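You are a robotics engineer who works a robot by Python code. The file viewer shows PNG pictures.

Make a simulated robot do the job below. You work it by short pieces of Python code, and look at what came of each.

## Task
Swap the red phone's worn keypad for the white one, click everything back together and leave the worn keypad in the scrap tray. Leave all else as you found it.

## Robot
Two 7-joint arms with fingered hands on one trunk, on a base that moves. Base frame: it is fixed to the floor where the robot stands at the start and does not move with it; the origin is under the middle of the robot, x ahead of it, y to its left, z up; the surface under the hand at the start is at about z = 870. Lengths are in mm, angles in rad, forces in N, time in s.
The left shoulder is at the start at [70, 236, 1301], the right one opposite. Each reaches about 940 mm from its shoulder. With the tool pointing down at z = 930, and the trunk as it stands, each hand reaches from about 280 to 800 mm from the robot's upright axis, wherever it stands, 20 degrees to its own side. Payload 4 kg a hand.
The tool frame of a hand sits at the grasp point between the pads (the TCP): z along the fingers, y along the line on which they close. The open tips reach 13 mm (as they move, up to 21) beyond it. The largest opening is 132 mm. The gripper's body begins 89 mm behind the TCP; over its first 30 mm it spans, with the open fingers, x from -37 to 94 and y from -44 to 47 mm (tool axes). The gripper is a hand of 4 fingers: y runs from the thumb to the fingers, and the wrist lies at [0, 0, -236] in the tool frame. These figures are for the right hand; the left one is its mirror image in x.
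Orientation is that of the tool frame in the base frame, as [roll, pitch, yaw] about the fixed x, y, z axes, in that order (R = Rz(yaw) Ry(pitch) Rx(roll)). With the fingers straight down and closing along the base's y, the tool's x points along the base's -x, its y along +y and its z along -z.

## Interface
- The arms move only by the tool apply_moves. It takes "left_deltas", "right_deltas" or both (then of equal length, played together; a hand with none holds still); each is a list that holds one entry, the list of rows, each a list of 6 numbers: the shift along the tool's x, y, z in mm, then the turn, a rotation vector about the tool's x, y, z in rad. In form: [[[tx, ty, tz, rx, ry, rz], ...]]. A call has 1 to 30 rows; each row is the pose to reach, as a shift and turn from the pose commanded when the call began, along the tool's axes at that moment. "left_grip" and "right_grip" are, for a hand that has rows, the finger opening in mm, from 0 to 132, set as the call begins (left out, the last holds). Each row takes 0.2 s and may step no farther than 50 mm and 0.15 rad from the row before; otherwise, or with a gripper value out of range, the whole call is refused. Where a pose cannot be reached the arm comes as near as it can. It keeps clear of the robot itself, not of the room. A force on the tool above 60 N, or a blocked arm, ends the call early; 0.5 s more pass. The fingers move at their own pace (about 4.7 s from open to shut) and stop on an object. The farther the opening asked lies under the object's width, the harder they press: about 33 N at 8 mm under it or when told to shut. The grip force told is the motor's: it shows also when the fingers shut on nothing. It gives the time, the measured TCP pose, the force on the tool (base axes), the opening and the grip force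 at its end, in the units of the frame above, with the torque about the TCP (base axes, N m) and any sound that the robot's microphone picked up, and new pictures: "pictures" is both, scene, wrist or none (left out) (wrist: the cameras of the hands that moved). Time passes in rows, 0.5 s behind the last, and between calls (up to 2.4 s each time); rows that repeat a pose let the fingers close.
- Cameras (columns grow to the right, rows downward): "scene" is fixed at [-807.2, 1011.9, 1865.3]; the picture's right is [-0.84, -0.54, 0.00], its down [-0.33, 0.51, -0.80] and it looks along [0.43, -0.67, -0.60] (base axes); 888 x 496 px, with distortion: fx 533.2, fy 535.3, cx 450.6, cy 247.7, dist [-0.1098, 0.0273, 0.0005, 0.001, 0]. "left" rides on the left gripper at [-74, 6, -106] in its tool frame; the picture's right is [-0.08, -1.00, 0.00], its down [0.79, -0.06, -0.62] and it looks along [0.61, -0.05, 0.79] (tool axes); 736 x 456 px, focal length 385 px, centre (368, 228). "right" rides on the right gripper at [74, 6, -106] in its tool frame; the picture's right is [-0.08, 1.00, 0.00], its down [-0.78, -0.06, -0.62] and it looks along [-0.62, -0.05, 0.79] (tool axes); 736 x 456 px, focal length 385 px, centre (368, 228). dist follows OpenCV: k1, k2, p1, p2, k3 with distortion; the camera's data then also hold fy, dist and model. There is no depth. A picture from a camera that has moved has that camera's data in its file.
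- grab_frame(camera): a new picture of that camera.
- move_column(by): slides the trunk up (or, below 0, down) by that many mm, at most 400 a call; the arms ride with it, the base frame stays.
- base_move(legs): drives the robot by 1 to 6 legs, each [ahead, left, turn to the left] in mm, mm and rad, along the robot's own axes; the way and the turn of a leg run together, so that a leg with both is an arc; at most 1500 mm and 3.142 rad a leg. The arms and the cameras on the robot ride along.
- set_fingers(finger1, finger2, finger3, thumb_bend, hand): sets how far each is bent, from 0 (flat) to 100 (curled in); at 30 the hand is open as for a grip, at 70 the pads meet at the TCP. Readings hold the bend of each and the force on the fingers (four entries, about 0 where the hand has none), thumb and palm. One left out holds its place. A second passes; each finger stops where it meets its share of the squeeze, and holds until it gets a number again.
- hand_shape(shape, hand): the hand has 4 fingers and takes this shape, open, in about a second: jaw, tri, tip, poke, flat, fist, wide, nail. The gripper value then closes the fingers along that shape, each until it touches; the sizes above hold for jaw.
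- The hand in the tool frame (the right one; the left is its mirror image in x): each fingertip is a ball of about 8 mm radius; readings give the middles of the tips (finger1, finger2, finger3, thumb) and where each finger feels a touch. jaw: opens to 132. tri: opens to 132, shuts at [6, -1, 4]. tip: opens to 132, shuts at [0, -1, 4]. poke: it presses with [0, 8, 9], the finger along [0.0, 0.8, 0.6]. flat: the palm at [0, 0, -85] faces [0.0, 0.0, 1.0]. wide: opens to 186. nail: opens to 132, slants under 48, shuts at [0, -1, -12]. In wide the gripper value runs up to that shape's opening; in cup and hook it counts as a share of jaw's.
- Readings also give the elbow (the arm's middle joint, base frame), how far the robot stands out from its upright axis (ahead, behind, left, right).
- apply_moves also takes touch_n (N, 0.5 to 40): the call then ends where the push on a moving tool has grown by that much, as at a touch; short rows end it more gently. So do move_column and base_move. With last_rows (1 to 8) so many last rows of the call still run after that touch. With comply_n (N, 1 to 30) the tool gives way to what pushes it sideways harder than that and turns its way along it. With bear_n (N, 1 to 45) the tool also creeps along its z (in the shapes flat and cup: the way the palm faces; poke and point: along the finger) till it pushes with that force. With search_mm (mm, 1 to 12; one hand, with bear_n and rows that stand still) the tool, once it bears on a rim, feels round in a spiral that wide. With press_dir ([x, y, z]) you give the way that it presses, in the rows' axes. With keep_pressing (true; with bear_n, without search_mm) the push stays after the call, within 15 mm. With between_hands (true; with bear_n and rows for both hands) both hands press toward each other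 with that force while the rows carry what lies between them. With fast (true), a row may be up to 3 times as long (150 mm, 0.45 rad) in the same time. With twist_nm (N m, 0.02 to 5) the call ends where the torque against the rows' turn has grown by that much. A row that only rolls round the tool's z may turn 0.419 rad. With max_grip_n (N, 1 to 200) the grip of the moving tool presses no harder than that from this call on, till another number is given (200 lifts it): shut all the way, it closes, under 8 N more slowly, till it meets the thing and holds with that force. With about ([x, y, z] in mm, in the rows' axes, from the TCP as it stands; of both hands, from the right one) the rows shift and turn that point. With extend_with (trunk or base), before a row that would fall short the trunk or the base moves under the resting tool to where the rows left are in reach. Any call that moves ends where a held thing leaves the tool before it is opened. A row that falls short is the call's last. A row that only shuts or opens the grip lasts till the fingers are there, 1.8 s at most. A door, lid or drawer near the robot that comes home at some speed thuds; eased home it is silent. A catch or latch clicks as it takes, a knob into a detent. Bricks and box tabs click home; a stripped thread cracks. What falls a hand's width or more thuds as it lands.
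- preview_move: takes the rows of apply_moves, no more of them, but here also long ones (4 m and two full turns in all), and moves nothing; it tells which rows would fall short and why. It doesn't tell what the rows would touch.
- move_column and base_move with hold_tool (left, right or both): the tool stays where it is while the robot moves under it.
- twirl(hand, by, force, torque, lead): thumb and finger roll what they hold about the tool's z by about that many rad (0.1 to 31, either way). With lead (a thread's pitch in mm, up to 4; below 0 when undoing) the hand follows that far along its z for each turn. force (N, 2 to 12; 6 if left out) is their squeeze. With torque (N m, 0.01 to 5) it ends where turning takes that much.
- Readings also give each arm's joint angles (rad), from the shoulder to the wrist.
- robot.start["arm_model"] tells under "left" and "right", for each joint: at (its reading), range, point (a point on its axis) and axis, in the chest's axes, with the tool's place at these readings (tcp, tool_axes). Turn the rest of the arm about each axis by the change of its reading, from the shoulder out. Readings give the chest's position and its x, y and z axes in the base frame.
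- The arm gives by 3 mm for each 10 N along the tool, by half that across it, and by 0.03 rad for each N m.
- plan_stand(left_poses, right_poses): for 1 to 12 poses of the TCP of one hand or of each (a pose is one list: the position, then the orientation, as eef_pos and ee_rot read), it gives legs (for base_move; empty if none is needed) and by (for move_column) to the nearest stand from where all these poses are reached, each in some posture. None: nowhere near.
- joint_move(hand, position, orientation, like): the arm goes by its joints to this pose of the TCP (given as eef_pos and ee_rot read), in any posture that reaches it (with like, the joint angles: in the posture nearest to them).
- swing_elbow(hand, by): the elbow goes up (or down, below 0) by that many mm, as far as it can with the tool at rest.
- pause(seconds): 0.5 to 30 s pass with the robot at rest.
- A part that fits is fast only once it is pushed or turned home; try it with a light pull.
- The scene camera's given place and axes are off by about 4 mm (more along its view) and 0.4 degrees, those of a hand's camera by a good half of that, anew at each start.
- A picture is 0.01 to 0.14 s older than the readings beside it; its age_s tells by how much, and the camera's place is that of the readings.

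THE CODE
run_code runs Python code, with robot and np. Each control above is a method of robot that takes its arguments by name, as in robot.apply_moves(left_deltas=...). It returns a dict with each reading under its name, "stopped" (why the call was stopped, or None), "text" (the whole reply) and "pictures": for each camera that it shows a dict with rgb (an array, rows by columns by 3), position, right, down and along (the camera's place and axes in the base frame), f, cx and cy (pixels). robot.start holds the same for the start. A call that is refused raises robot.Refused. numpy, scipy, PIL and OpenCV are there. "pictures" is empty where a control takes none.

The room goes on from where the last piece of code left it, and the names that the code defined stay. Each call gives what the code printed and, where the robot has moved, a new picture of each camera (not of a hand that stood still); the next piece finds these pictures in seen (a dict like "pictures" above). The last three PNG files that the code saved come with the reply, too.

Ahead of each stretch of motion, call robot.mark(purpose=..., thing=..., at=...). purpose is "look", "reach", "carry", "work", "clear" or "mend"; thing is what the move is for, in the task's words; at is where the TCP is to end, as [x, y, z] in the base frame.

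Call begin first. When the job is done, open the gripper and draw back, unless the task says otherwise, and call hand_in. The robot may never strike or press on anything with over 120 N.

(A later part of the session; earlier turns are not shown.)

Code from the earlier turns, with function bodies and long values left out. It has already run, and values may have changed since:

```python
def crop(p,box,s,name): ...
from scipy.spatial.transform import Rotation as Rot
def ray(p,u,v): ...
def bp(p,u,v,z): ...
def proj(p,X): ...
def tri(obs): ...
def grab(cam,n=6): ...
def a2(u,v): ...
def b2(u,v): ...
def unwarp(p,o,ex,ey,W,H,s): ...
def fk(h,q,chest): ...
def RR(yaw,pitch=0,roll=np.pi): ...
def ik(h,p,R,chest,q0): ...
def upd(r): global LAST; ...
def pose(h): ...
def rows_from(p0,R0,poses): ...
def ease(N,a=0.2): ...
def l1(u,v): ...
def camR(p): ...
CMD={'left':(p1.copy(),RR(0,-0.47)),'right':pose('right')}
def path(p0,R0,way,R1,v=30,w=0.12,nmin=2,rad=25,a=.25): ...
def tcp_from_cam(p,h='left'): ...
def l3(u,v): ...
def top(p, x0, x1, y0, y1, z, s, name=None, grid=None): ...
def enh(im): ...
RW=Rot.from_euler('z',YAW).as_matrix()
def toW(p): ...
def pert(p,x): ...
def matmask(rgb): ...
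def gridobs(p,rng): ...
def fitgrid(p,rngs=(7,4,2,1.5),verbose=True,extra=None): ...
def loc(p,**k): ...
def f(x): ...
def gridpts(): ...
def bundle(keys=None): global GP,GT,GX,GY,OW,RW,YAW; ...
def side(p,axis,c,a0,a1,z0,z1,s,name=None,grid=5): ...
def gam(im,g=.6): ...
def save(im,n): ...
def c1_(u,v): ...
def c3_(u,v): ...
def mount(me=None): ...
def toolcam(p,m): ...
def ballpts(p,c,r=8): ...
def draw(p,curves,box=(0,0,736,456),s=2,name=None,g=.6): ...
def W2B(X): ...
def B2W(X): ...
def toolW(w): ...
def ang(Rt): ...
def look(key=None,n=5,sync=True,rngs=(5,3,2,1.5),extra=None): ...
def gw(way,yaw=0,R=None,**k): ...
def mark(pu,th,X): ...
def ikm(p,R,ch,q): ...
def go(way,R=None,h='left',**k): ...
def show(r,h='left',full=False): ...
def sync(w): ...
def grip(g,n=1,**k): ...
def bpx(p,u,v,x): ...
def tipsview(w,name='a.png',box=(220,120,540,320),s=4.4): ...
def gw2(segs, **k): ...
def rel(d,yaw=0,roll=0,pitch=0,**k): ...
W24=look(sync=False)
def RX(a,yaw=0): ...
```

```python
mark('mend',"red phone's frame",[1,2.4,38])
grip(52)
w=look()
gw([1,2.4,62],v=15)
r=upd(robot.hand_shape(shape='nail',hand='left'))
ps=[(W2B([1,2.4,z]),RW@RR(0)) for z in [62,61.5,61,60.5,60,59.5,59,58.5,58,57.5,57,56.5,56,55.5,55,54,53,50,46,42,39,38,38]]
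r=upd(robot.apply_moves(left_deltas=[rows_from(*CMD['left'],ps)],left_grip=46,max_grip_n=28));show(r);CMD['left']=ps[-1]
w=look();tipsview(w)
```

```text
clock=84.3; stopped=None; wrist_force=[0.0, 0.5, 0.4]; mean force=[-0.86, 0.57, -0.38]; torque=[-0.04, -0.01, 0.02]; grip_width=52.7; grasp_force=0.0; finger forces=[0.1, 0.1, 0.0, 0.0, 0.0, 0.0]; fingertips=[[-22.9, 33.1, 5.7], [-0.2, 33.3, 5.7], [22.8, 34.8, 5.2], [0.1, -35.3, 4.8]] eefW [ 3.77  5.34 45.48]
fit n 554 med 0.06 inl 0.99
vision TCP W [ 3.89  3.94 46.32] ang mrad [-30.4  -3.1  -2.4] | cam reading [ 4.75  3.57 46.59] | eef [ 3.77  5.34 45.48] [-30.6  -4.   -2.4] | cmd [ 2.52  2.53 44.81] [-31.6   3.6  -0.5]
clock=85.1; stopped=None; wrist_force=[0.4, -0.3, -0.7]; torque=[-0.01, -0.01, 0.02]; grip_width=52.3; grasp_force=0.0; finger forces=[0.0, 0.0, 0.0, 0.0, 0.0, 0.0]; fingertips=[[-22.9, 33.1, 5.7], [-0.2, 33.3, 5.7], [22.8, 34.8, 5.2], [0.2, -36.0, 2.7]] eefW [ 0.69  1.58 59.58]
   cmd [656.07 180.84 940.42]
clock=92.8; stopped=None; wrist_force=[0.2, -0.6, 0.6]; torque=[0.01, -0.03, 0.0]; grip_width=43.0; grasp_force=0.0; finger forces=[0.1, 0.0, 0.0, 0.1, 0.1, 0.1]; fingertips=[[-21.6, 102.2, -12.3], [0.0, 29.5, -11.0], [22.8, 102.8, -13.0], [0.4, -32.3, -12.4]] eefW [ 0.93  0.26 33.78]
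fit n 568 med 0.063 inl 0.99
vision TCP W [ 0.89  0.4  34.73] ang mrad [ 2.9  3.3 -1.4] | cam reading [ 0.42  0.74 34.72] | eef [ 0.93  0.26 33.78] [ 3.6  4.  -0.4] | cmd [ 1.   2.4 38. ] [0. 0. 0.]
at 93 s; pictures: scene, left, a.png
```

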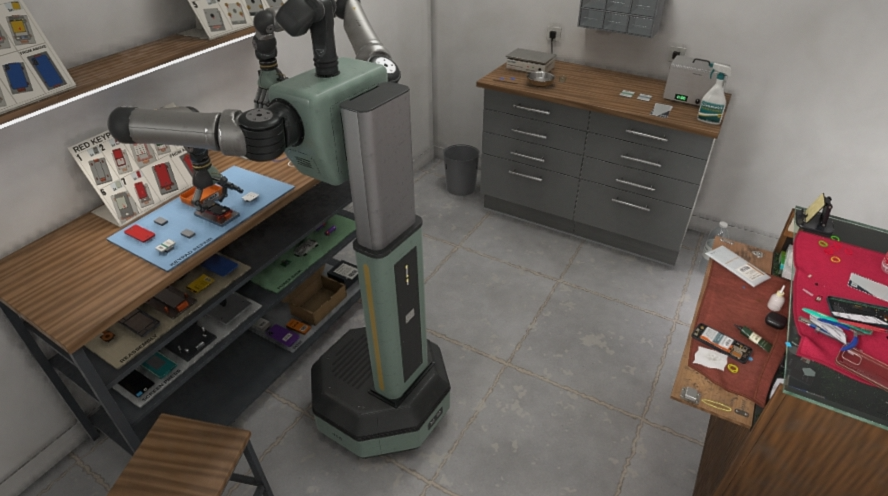

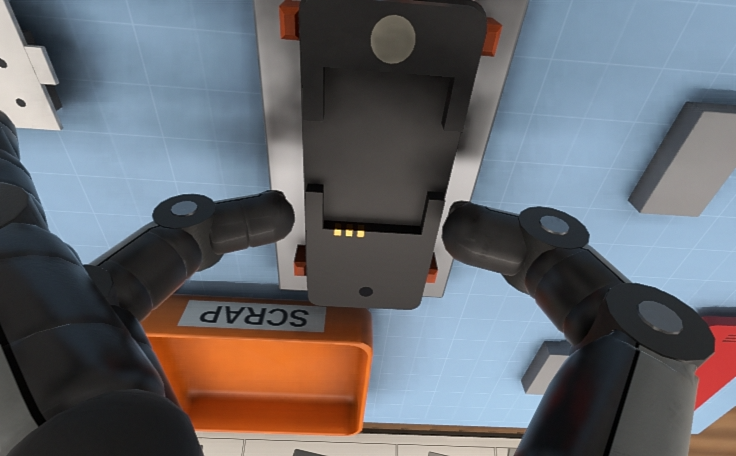

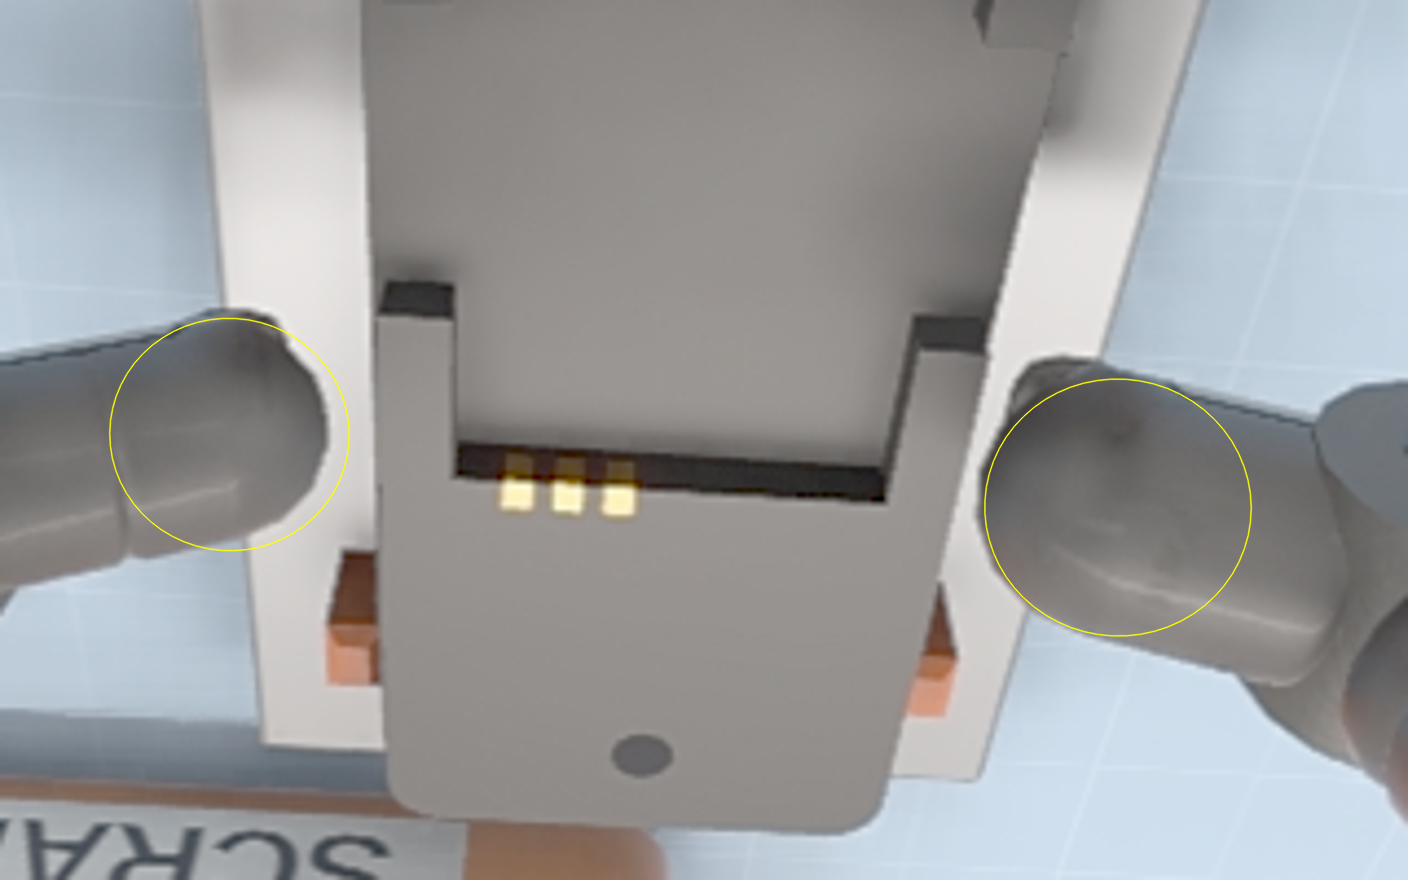

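```python
mark('reach',"red phone's frame",[1.5,2,29.5])
rel([[.6,1.3,-2],[.6,1.3,-5.3]],v=2,hold=1)
w=look()
```

```text
clock=93.9; stopped=None; wrist_force=[0.1, -0.3, 0.5]; torque=[0.0, -0.01, 0.01]; grip_width=43.0; grasp_force=0.0; finger forces=[0.0, 0.0, 0.1, 0.0, 0.1, 0.0]; fingertips=[[-21.6, 102.2, -12.3], [0.0, 29.5, -11.0], [22.8, 102.8, -13.0], [0.4, -32.3, -12.4]] eefW [ 2.98  3.47 29.78]
   cmd [656.59 180.16 907.85]
fit n 549 med 0.078 inl 1.0
vision TCP W [ 1.    2.45 29.98] ang mrad [ 3.3  2.8 -1.4] | cam reading [ 1.85  2.09 28.88] | eef [ 2.98  3.47 29.78] [ 3.6  4.  -0.4] | cmd [ 1.49  1.7  29.43] [ 2.9  3.3 -1.4]
at 94 s; pictures: scene, left
```

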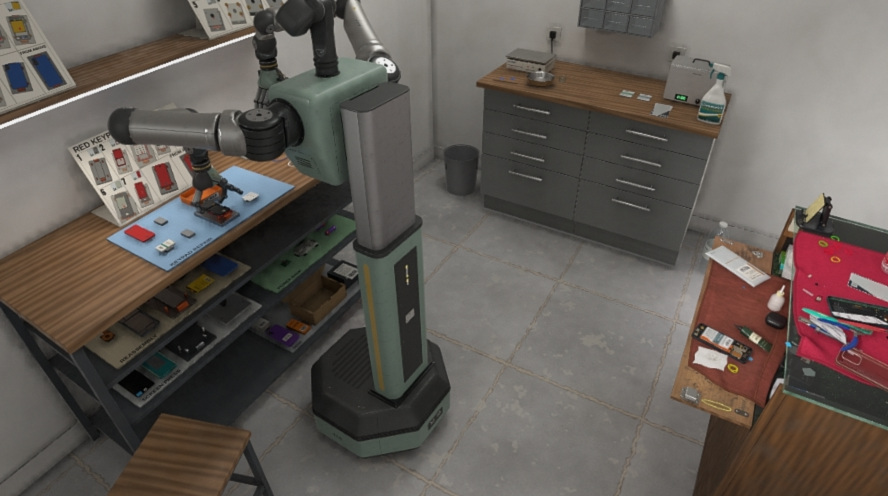

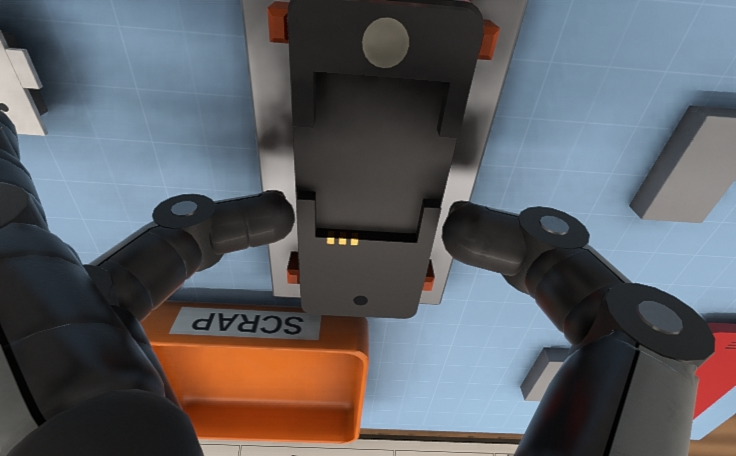

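```python
rel([0,0,-.8],grip=24,max_grip_n=28,nmin=2,hold=5)
W28=look('28',sync=False);tipsview(W28)
```

```text
clock=96.4; stopped=None; wrist_force=[0.2, 1.5, 3.1]; mean force=[1.0, 1.85, 2.43]; torque=[0.11, 0.04, 0.0]; grip_width=36.4; grasp_force=27.5; finger forces=[0.0, 22.9, 0.0, 0.1, 24.9, 0.0]; fingertips=[[-23.1, 78.4, 3.0], [0.0, 27.7, -10.1], [22.6, 78.7, 3.1], [0.1, -29.0, -11.6]]; touch=[None, [-1.1, 23.0, -3.7], None, [1.1, -22.8, -2.1]] eefW [ 2.8   3.88 30.08]
   cmd [656.07 180.89 907.59]
fit n 497 med 0.06 inl 1.0
vision TCP W [ 0.82  2.83 30.4 ] ang mrad [ 6.7  1.7 -0.9] | cam reading [ 1.29  2.57 28.87] | eef [ 2.8   3.88 30.08] [7.6 2.  0.6] | cmd [ 1.    2.45 29.18] [ 3.3  2.8 -1.4]
at 96 s; pictures: scene, left, a.png
```

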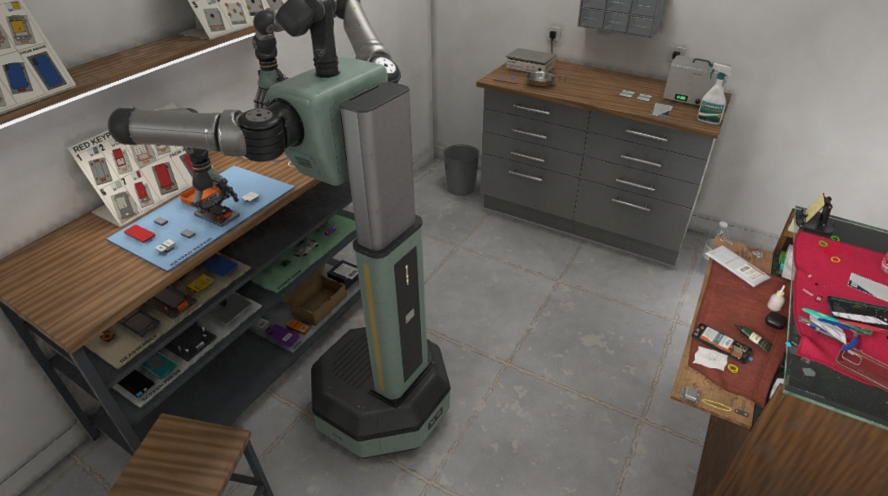

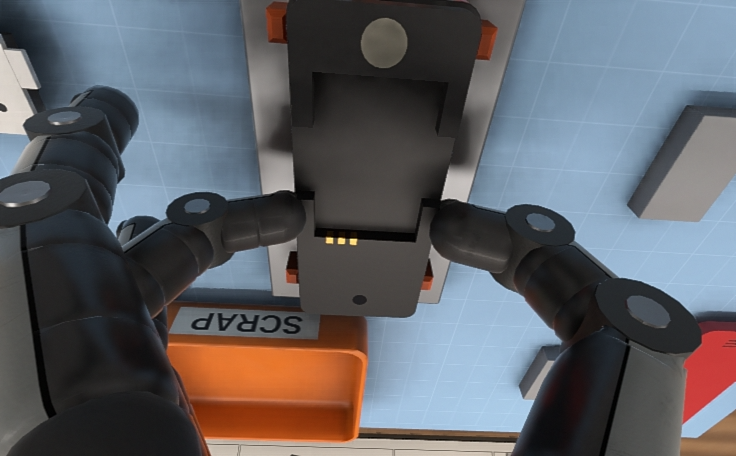

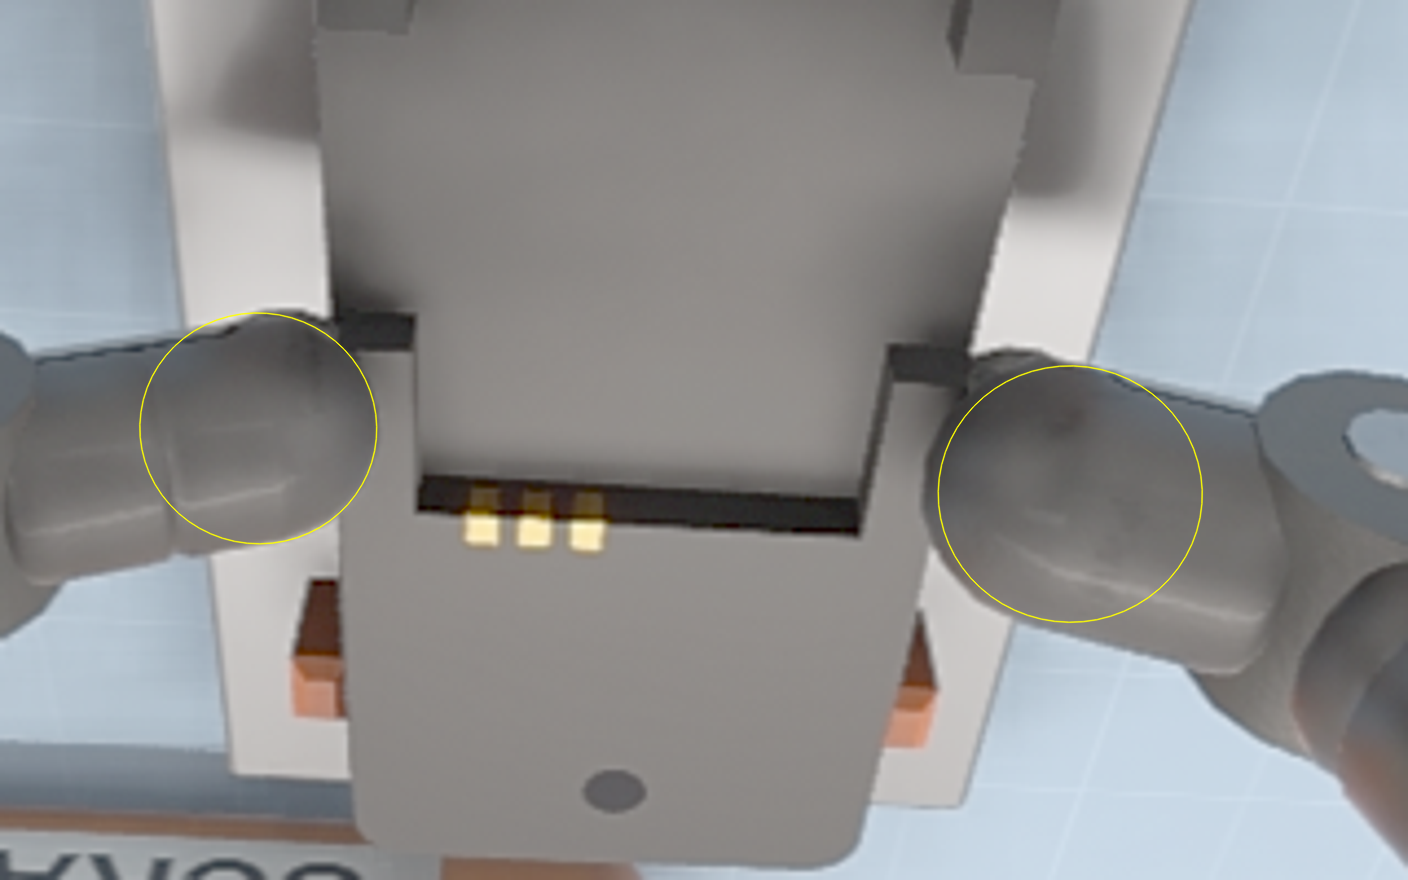

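```python
mark('work',"red phone's frame",[1,2.4,39])
rel([0,0,10],v=2.5,hold=2,touch_n=26)
W29=look(sync=False);tipsview(W29)
save(gam(np.hstack([top(W28,-70,65,-32,37,35,8,grid=10),top(W29,-70,65,-32,37,35+toolW(W29)[0][2]-toolW(W28)[0][2],8,grid=10)]),.5),'b.png')
```

```text
clock=98.2; stopped=None; wrist_force=[-0.1, -0.5, -0.1]; mean force=[0.11, 0.06, -0.09]; torque=[-0.01, -0.02, 0.01]; grip_width=34.3; grasp_force=28.3; finger forces=[0.0, 23.4, 0.0, 0.1, 22.9, 0.1]; fingertips=[[-23.1, 78.4, 3.0], [0.0, 27.7, -10.1], [23.1, 78.1, 4.0], [-0.2, -28.7, -10.8]]; touch=[None, [0.3, 22.9, -1.6], None, [0.3, -23.5, -1.8]] eefW [ 1.36  3.05 39.18]
   EXTRA {'heard': 'pop'}
   cmd [656.07 180.89 917.59]
fit n 533 med 0.06 inl 1.0
vision TCP W [ 0.69  2.41 39.09] ang mrad [ 2.8  2.7 -1.8] | cam reading [ 0.56  3.47 39.01] | eef [ 1.36  3.05 39.18] [ 2.6  2.  -2.4] | cmd [ 1.    2.45 39.18] [ 3.3  2.8 -1.4]
at 98 s; pictures: scene, left, a.png, b.png
```

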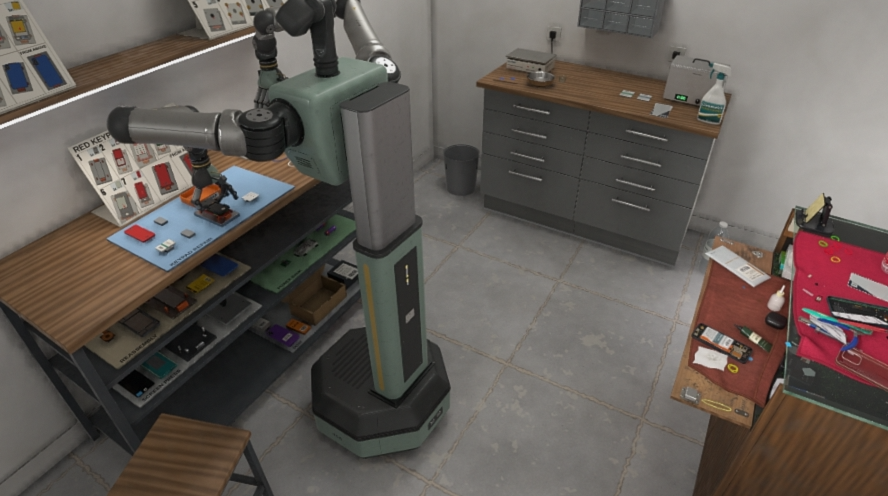

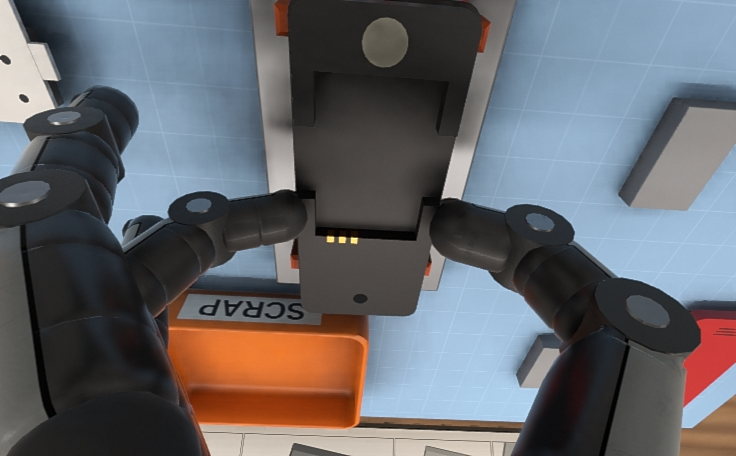

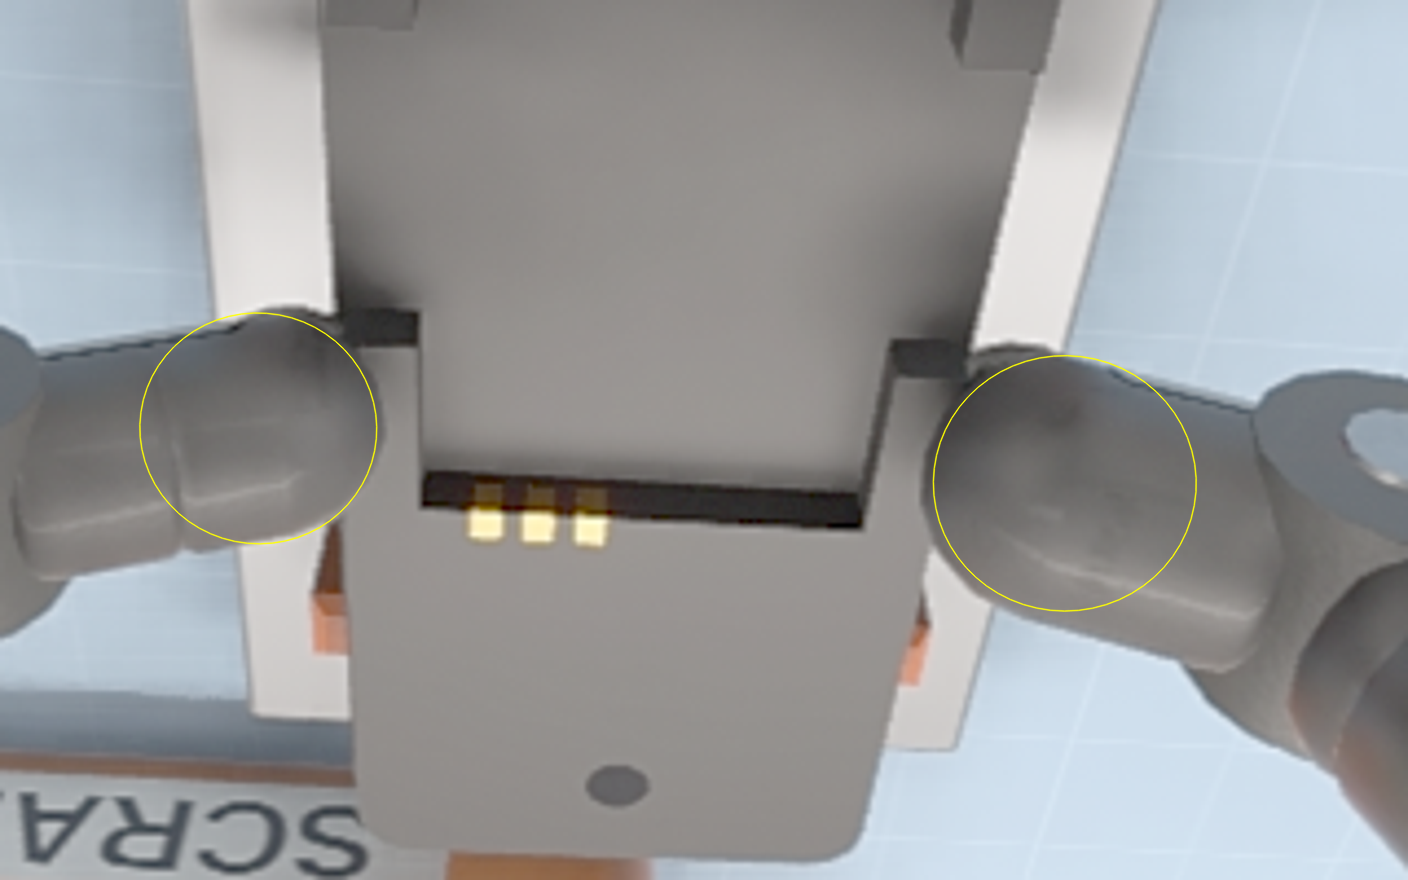

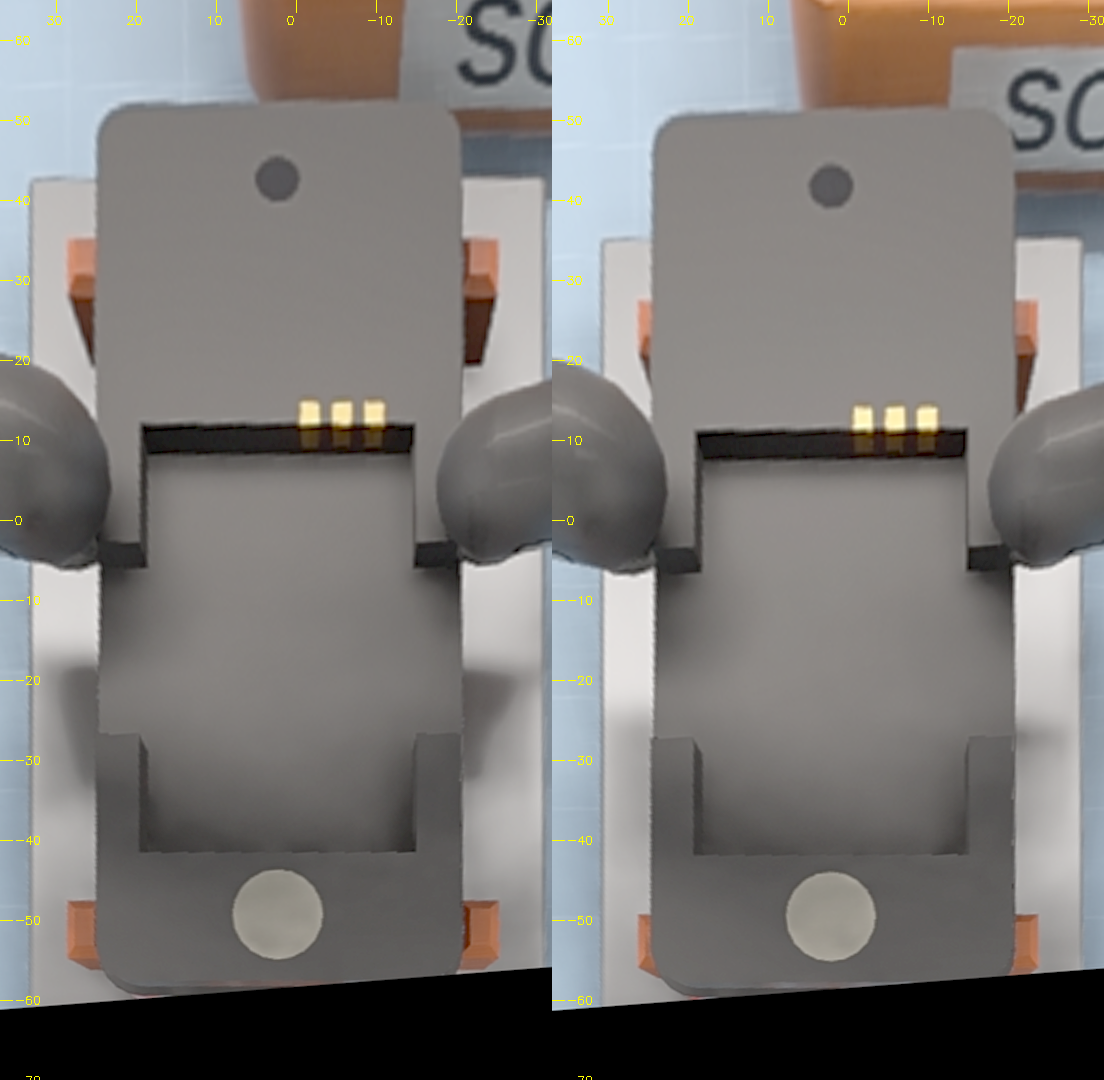

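```python
sync(W29)
PF=np.array([-8.2,121.5])
mark('carry',"red phone's frame",[*PF,12])
gw2([([.7,2.4,58],0,12),([[-2,40,66],[*PF,52],[*PF,40]],-np.pi/2,25),([*PF,22],-np.pi/2,10)],max_grip_n=14)
W30=look('30');S=grab('scene');crop(S,(150,185,250,265),12,'b.png')
save(gam(top(W30,-45,30,55,200,toolW(W30)[0][2]+4.1,8,grid=10),.5),'a.png')
```

```text
clock=102.5; stopped=None; wrist_force=[0.2, -0.6, 0.1]; torque=[0.02, -0.01, 0.01]; grip_width=34.9; grasp_force=13.8; finger forces=[0.0, 13.3, 0.1, 0.0, 12.8, 0.0]; fingertips=[[-23.5, 76.7, 3.8], [0.0, 27.7, -10.1], [23.1, 78.1, 4.0], [0.1, -29.4, -11.9]]; touch=[None, [0.1, 22.4, -3.1], None, [1.2, -23.0, -1.5]] eefW [ -7.36 121.76  22.48]
fit n 383 med 0.067 inl 0.98
vision TCP W [ -8.23 120.62  22.75] ang mrad [    0.1     0.4 -1567.2] | cam reading [ -6.72 120.59  21.33] | eef [ -7.36 121.76  22.48] [   -0.6    -0.  -1566.4] | cmd [ -8.2 121.5  22. ] [    0.      0.  -1570.8]
at 103 s; pictures: scene, left, b.png, a.png
```

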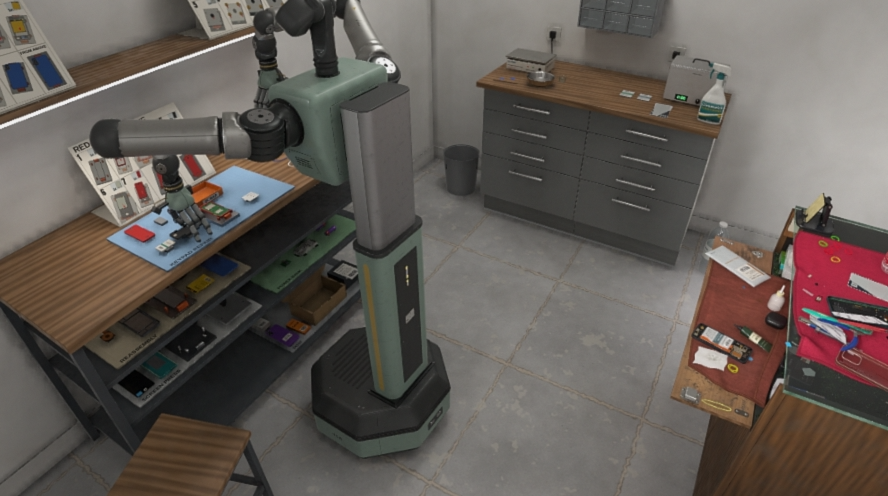

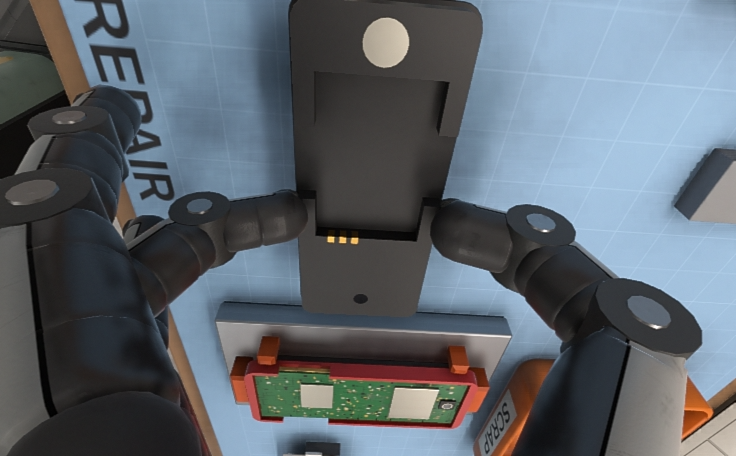

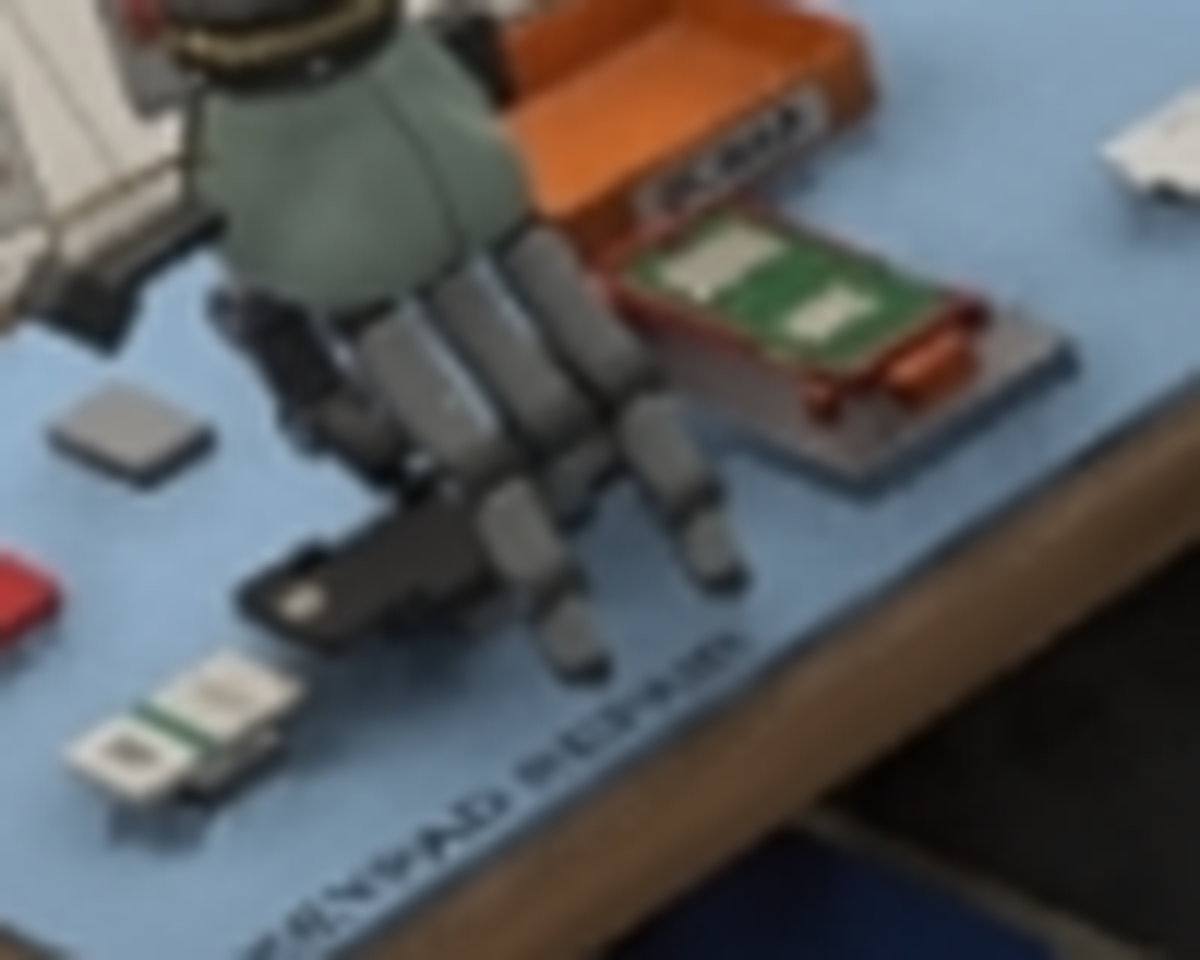

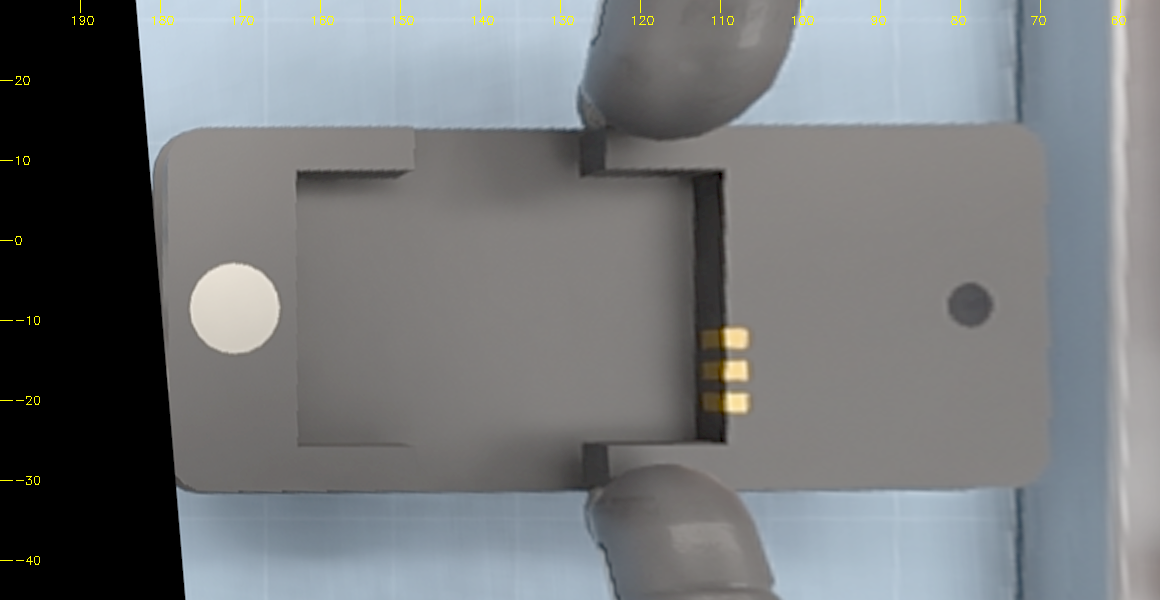

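```python
gw([[-8.2,122.5,18],[-8.2,122.5,9]],yaw=-np.pi/2,v=2,touch_n=1.5)
W31=look('31',n=10)
crop(W31,(210,320,510,456),5,'a.png')
save(gam(np.vstack([side(W31,'y',26.4,-70,65,10,40,10,grid=2),side(W31,'y',24.3,-70,65,10,40,10,grid=2),side(W31,'y',-20,-70,65,10,40,10,grid=2)])),'b.png')
```

```text
clock=104.6; stopped=stopped in row 8 (left hand): the force on the tool changed by as much as was asked; the commanded pose now lies on the row's line, as far along as the tool got; wrist_force=[-0.3, 1.0, 0.8]; torque=[0.04, -0.01, 0.01]; grip_width=35.4; grasp_force=14.3; finger forces=[0.0, 13.8, 0.1, 0.0, 13.3, 0.0]; fingertips=[[-23.5, 76.7, 3.8], [0.0, 27.7, -10.1], [23.1, 78.1, 4.0], [0.1, -29.4, -11.9]]; touch=[None, [-0.4, 22.4, -3.1], None, [1.1, -23.5, -3.2]] eefW [ -6.86 124.04  11.78]
   EXTRA {'stopped in row 8 (left hand)': "the force on the tool changed by as much as was asked; the commanded pose now lies on the row's line, as far along as the tool got"}
   cmd [642.7 302.  890.2]
fit n 306 med 0.058 inl 0.97
vision TCP W [ -7.81 122.19  11.54] ang mrad [    0.7    -0.2 -1566.9] | cam reading [ -7.61 122.56  11.53] | eef [ -6.86 124.04  11.78] [    0.6     0.  -1566.4] | cmd [ -6.86 124.04  11.78] [    0.6     0.  -1566.4]
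at 105 s; pictures: scene, left, a.png, b.png
```

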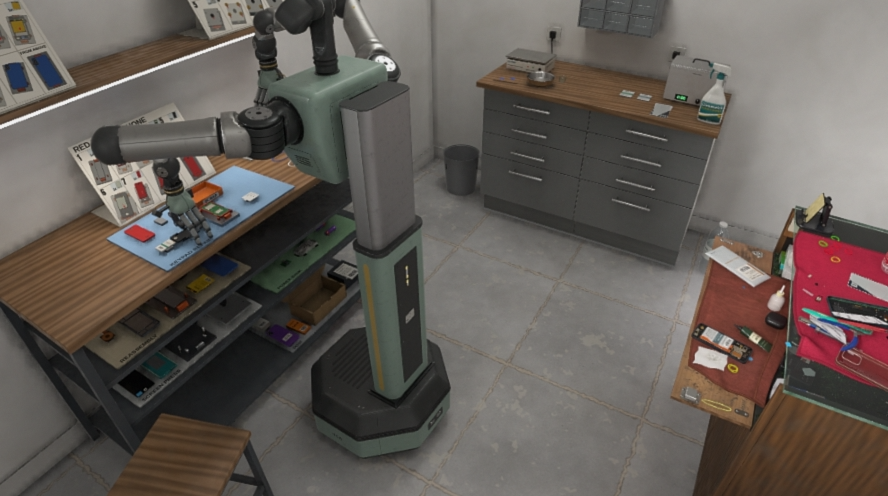

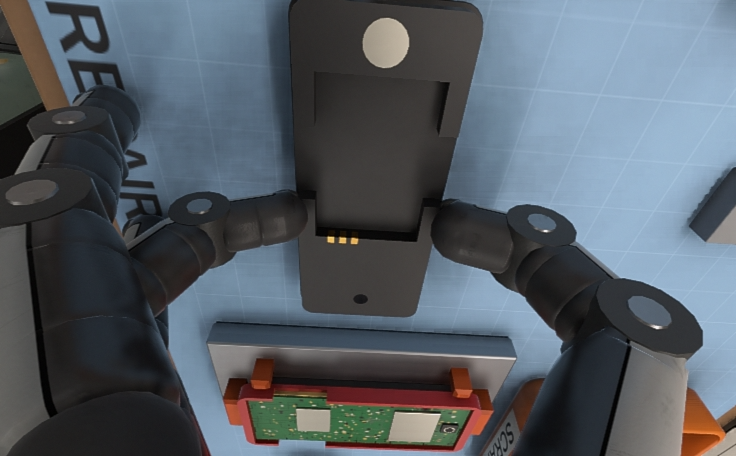

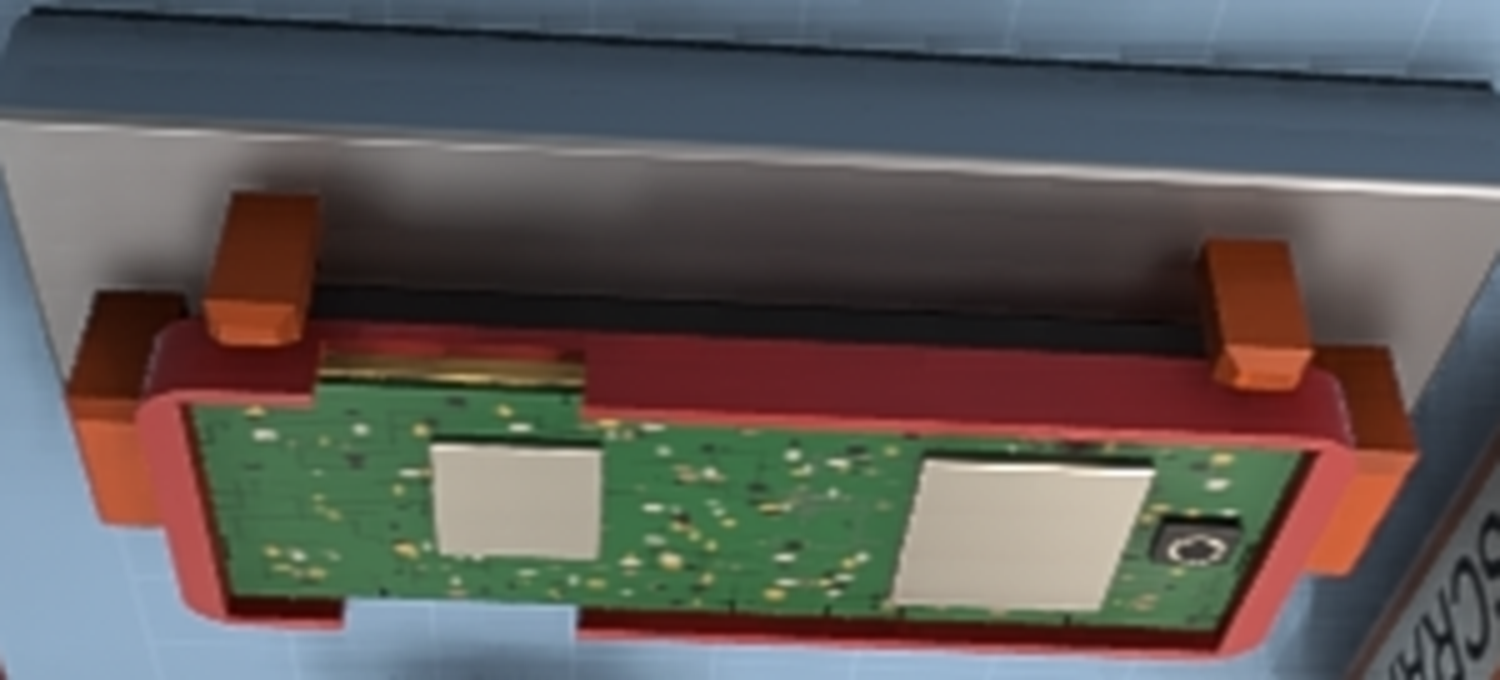

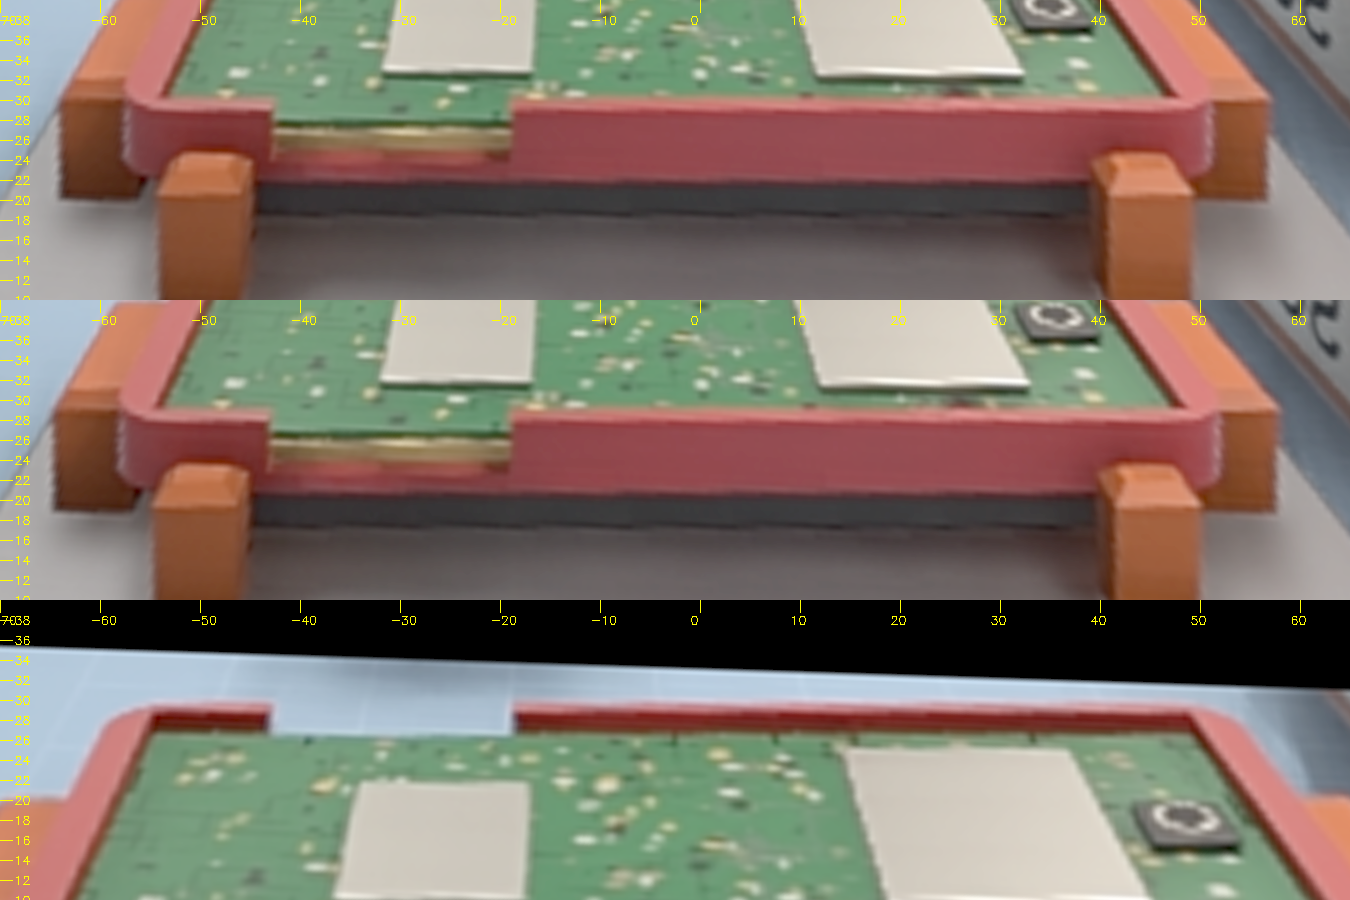

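```python
mark('clear',"red phone's frame",[*PF,12])
grip(47)
W32=look('32')
save(gam(np.vstack([top(w_,-45,30,55,200,15.8,8,grid=10) for w_ in(W31,W32)]),.5),'a.png')
mark('reach',"red phone's board",[-27,2.4,42])
gw2([([-8,122,36],-np.pi/2,12),([[-12,100,55],[-27,2.4,54]],0,25),([-27,2.4,42],0,8)])
W33=look('33',n=10)
save(np.hstack([gam(top(w_,-70,65,-32,37,26.9,8,grid=10),.7) for w_ in(W33,W30)]),'b.png')
```

```text
clock=106.1; stopped=None; wrist_force=[-0.2, 0.5, -0.3]; mean force=[0.04, -0.12, 0.1]; torque=[0.0, -0.01, -0.03]; grip_width=48.1; grasp_force=0.0; finger forces=[0.1, 0.0, 0.0, 0.0, 0.1, 0.1]; fingertips=[[-23.5, 97.8, -6.6], [-0.4, 31.6, -10.7], [22.4, 98.7, -10.1], [-0.5, -32.8, -11.9]] eefW [ -6.86 124.04  11.88]
fit n 314 med 0.057 inl 0.96
vision TCP W [ -7.89 122.21  11.64] ang mrad [    0.8    -0.1 -1566.8] | cam reading [ -7.7  122.57  11.53] | eef [ -6.86 124.04  11.88] [    0.6     0.  -1566.4] | cmd [ -7.81 122.19  11.54] [    0.7    -0.2 -1566.9]
clock=110.4; stopped=None; wrist_force=[-0.4, 0.1, -0.6]; torque=[0.04, -0.02, -0.02]; grip_width=48.1; grasp_force=0.1; finger forces=[0.1, 0.0, 0.1, 0.0, 0.0, 0.0]; fingertips=[[-23.0, 101.9, -10.8], [-0.4, 31.6, -10.7], [23.6, 101.8, -11.6], [-0.5, -32.8, -11.9]] eefW [-27.47   3.05  42.88]
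fit n 597 med 0.083 inl 0.99
vision TCP W [-27.59   2.3   43.28] ang mrad [ 2.3  4.  -3.7] | cam reading [-25.54   2.15  41.27] | eef [-27.47   3.05  42.88] [ 1.6  3.  -4.4] | cmd [-27.    2.4  42. ] [0. 0. 0.]
at 110 s; pictures: scene, left, a.png, b.png
```

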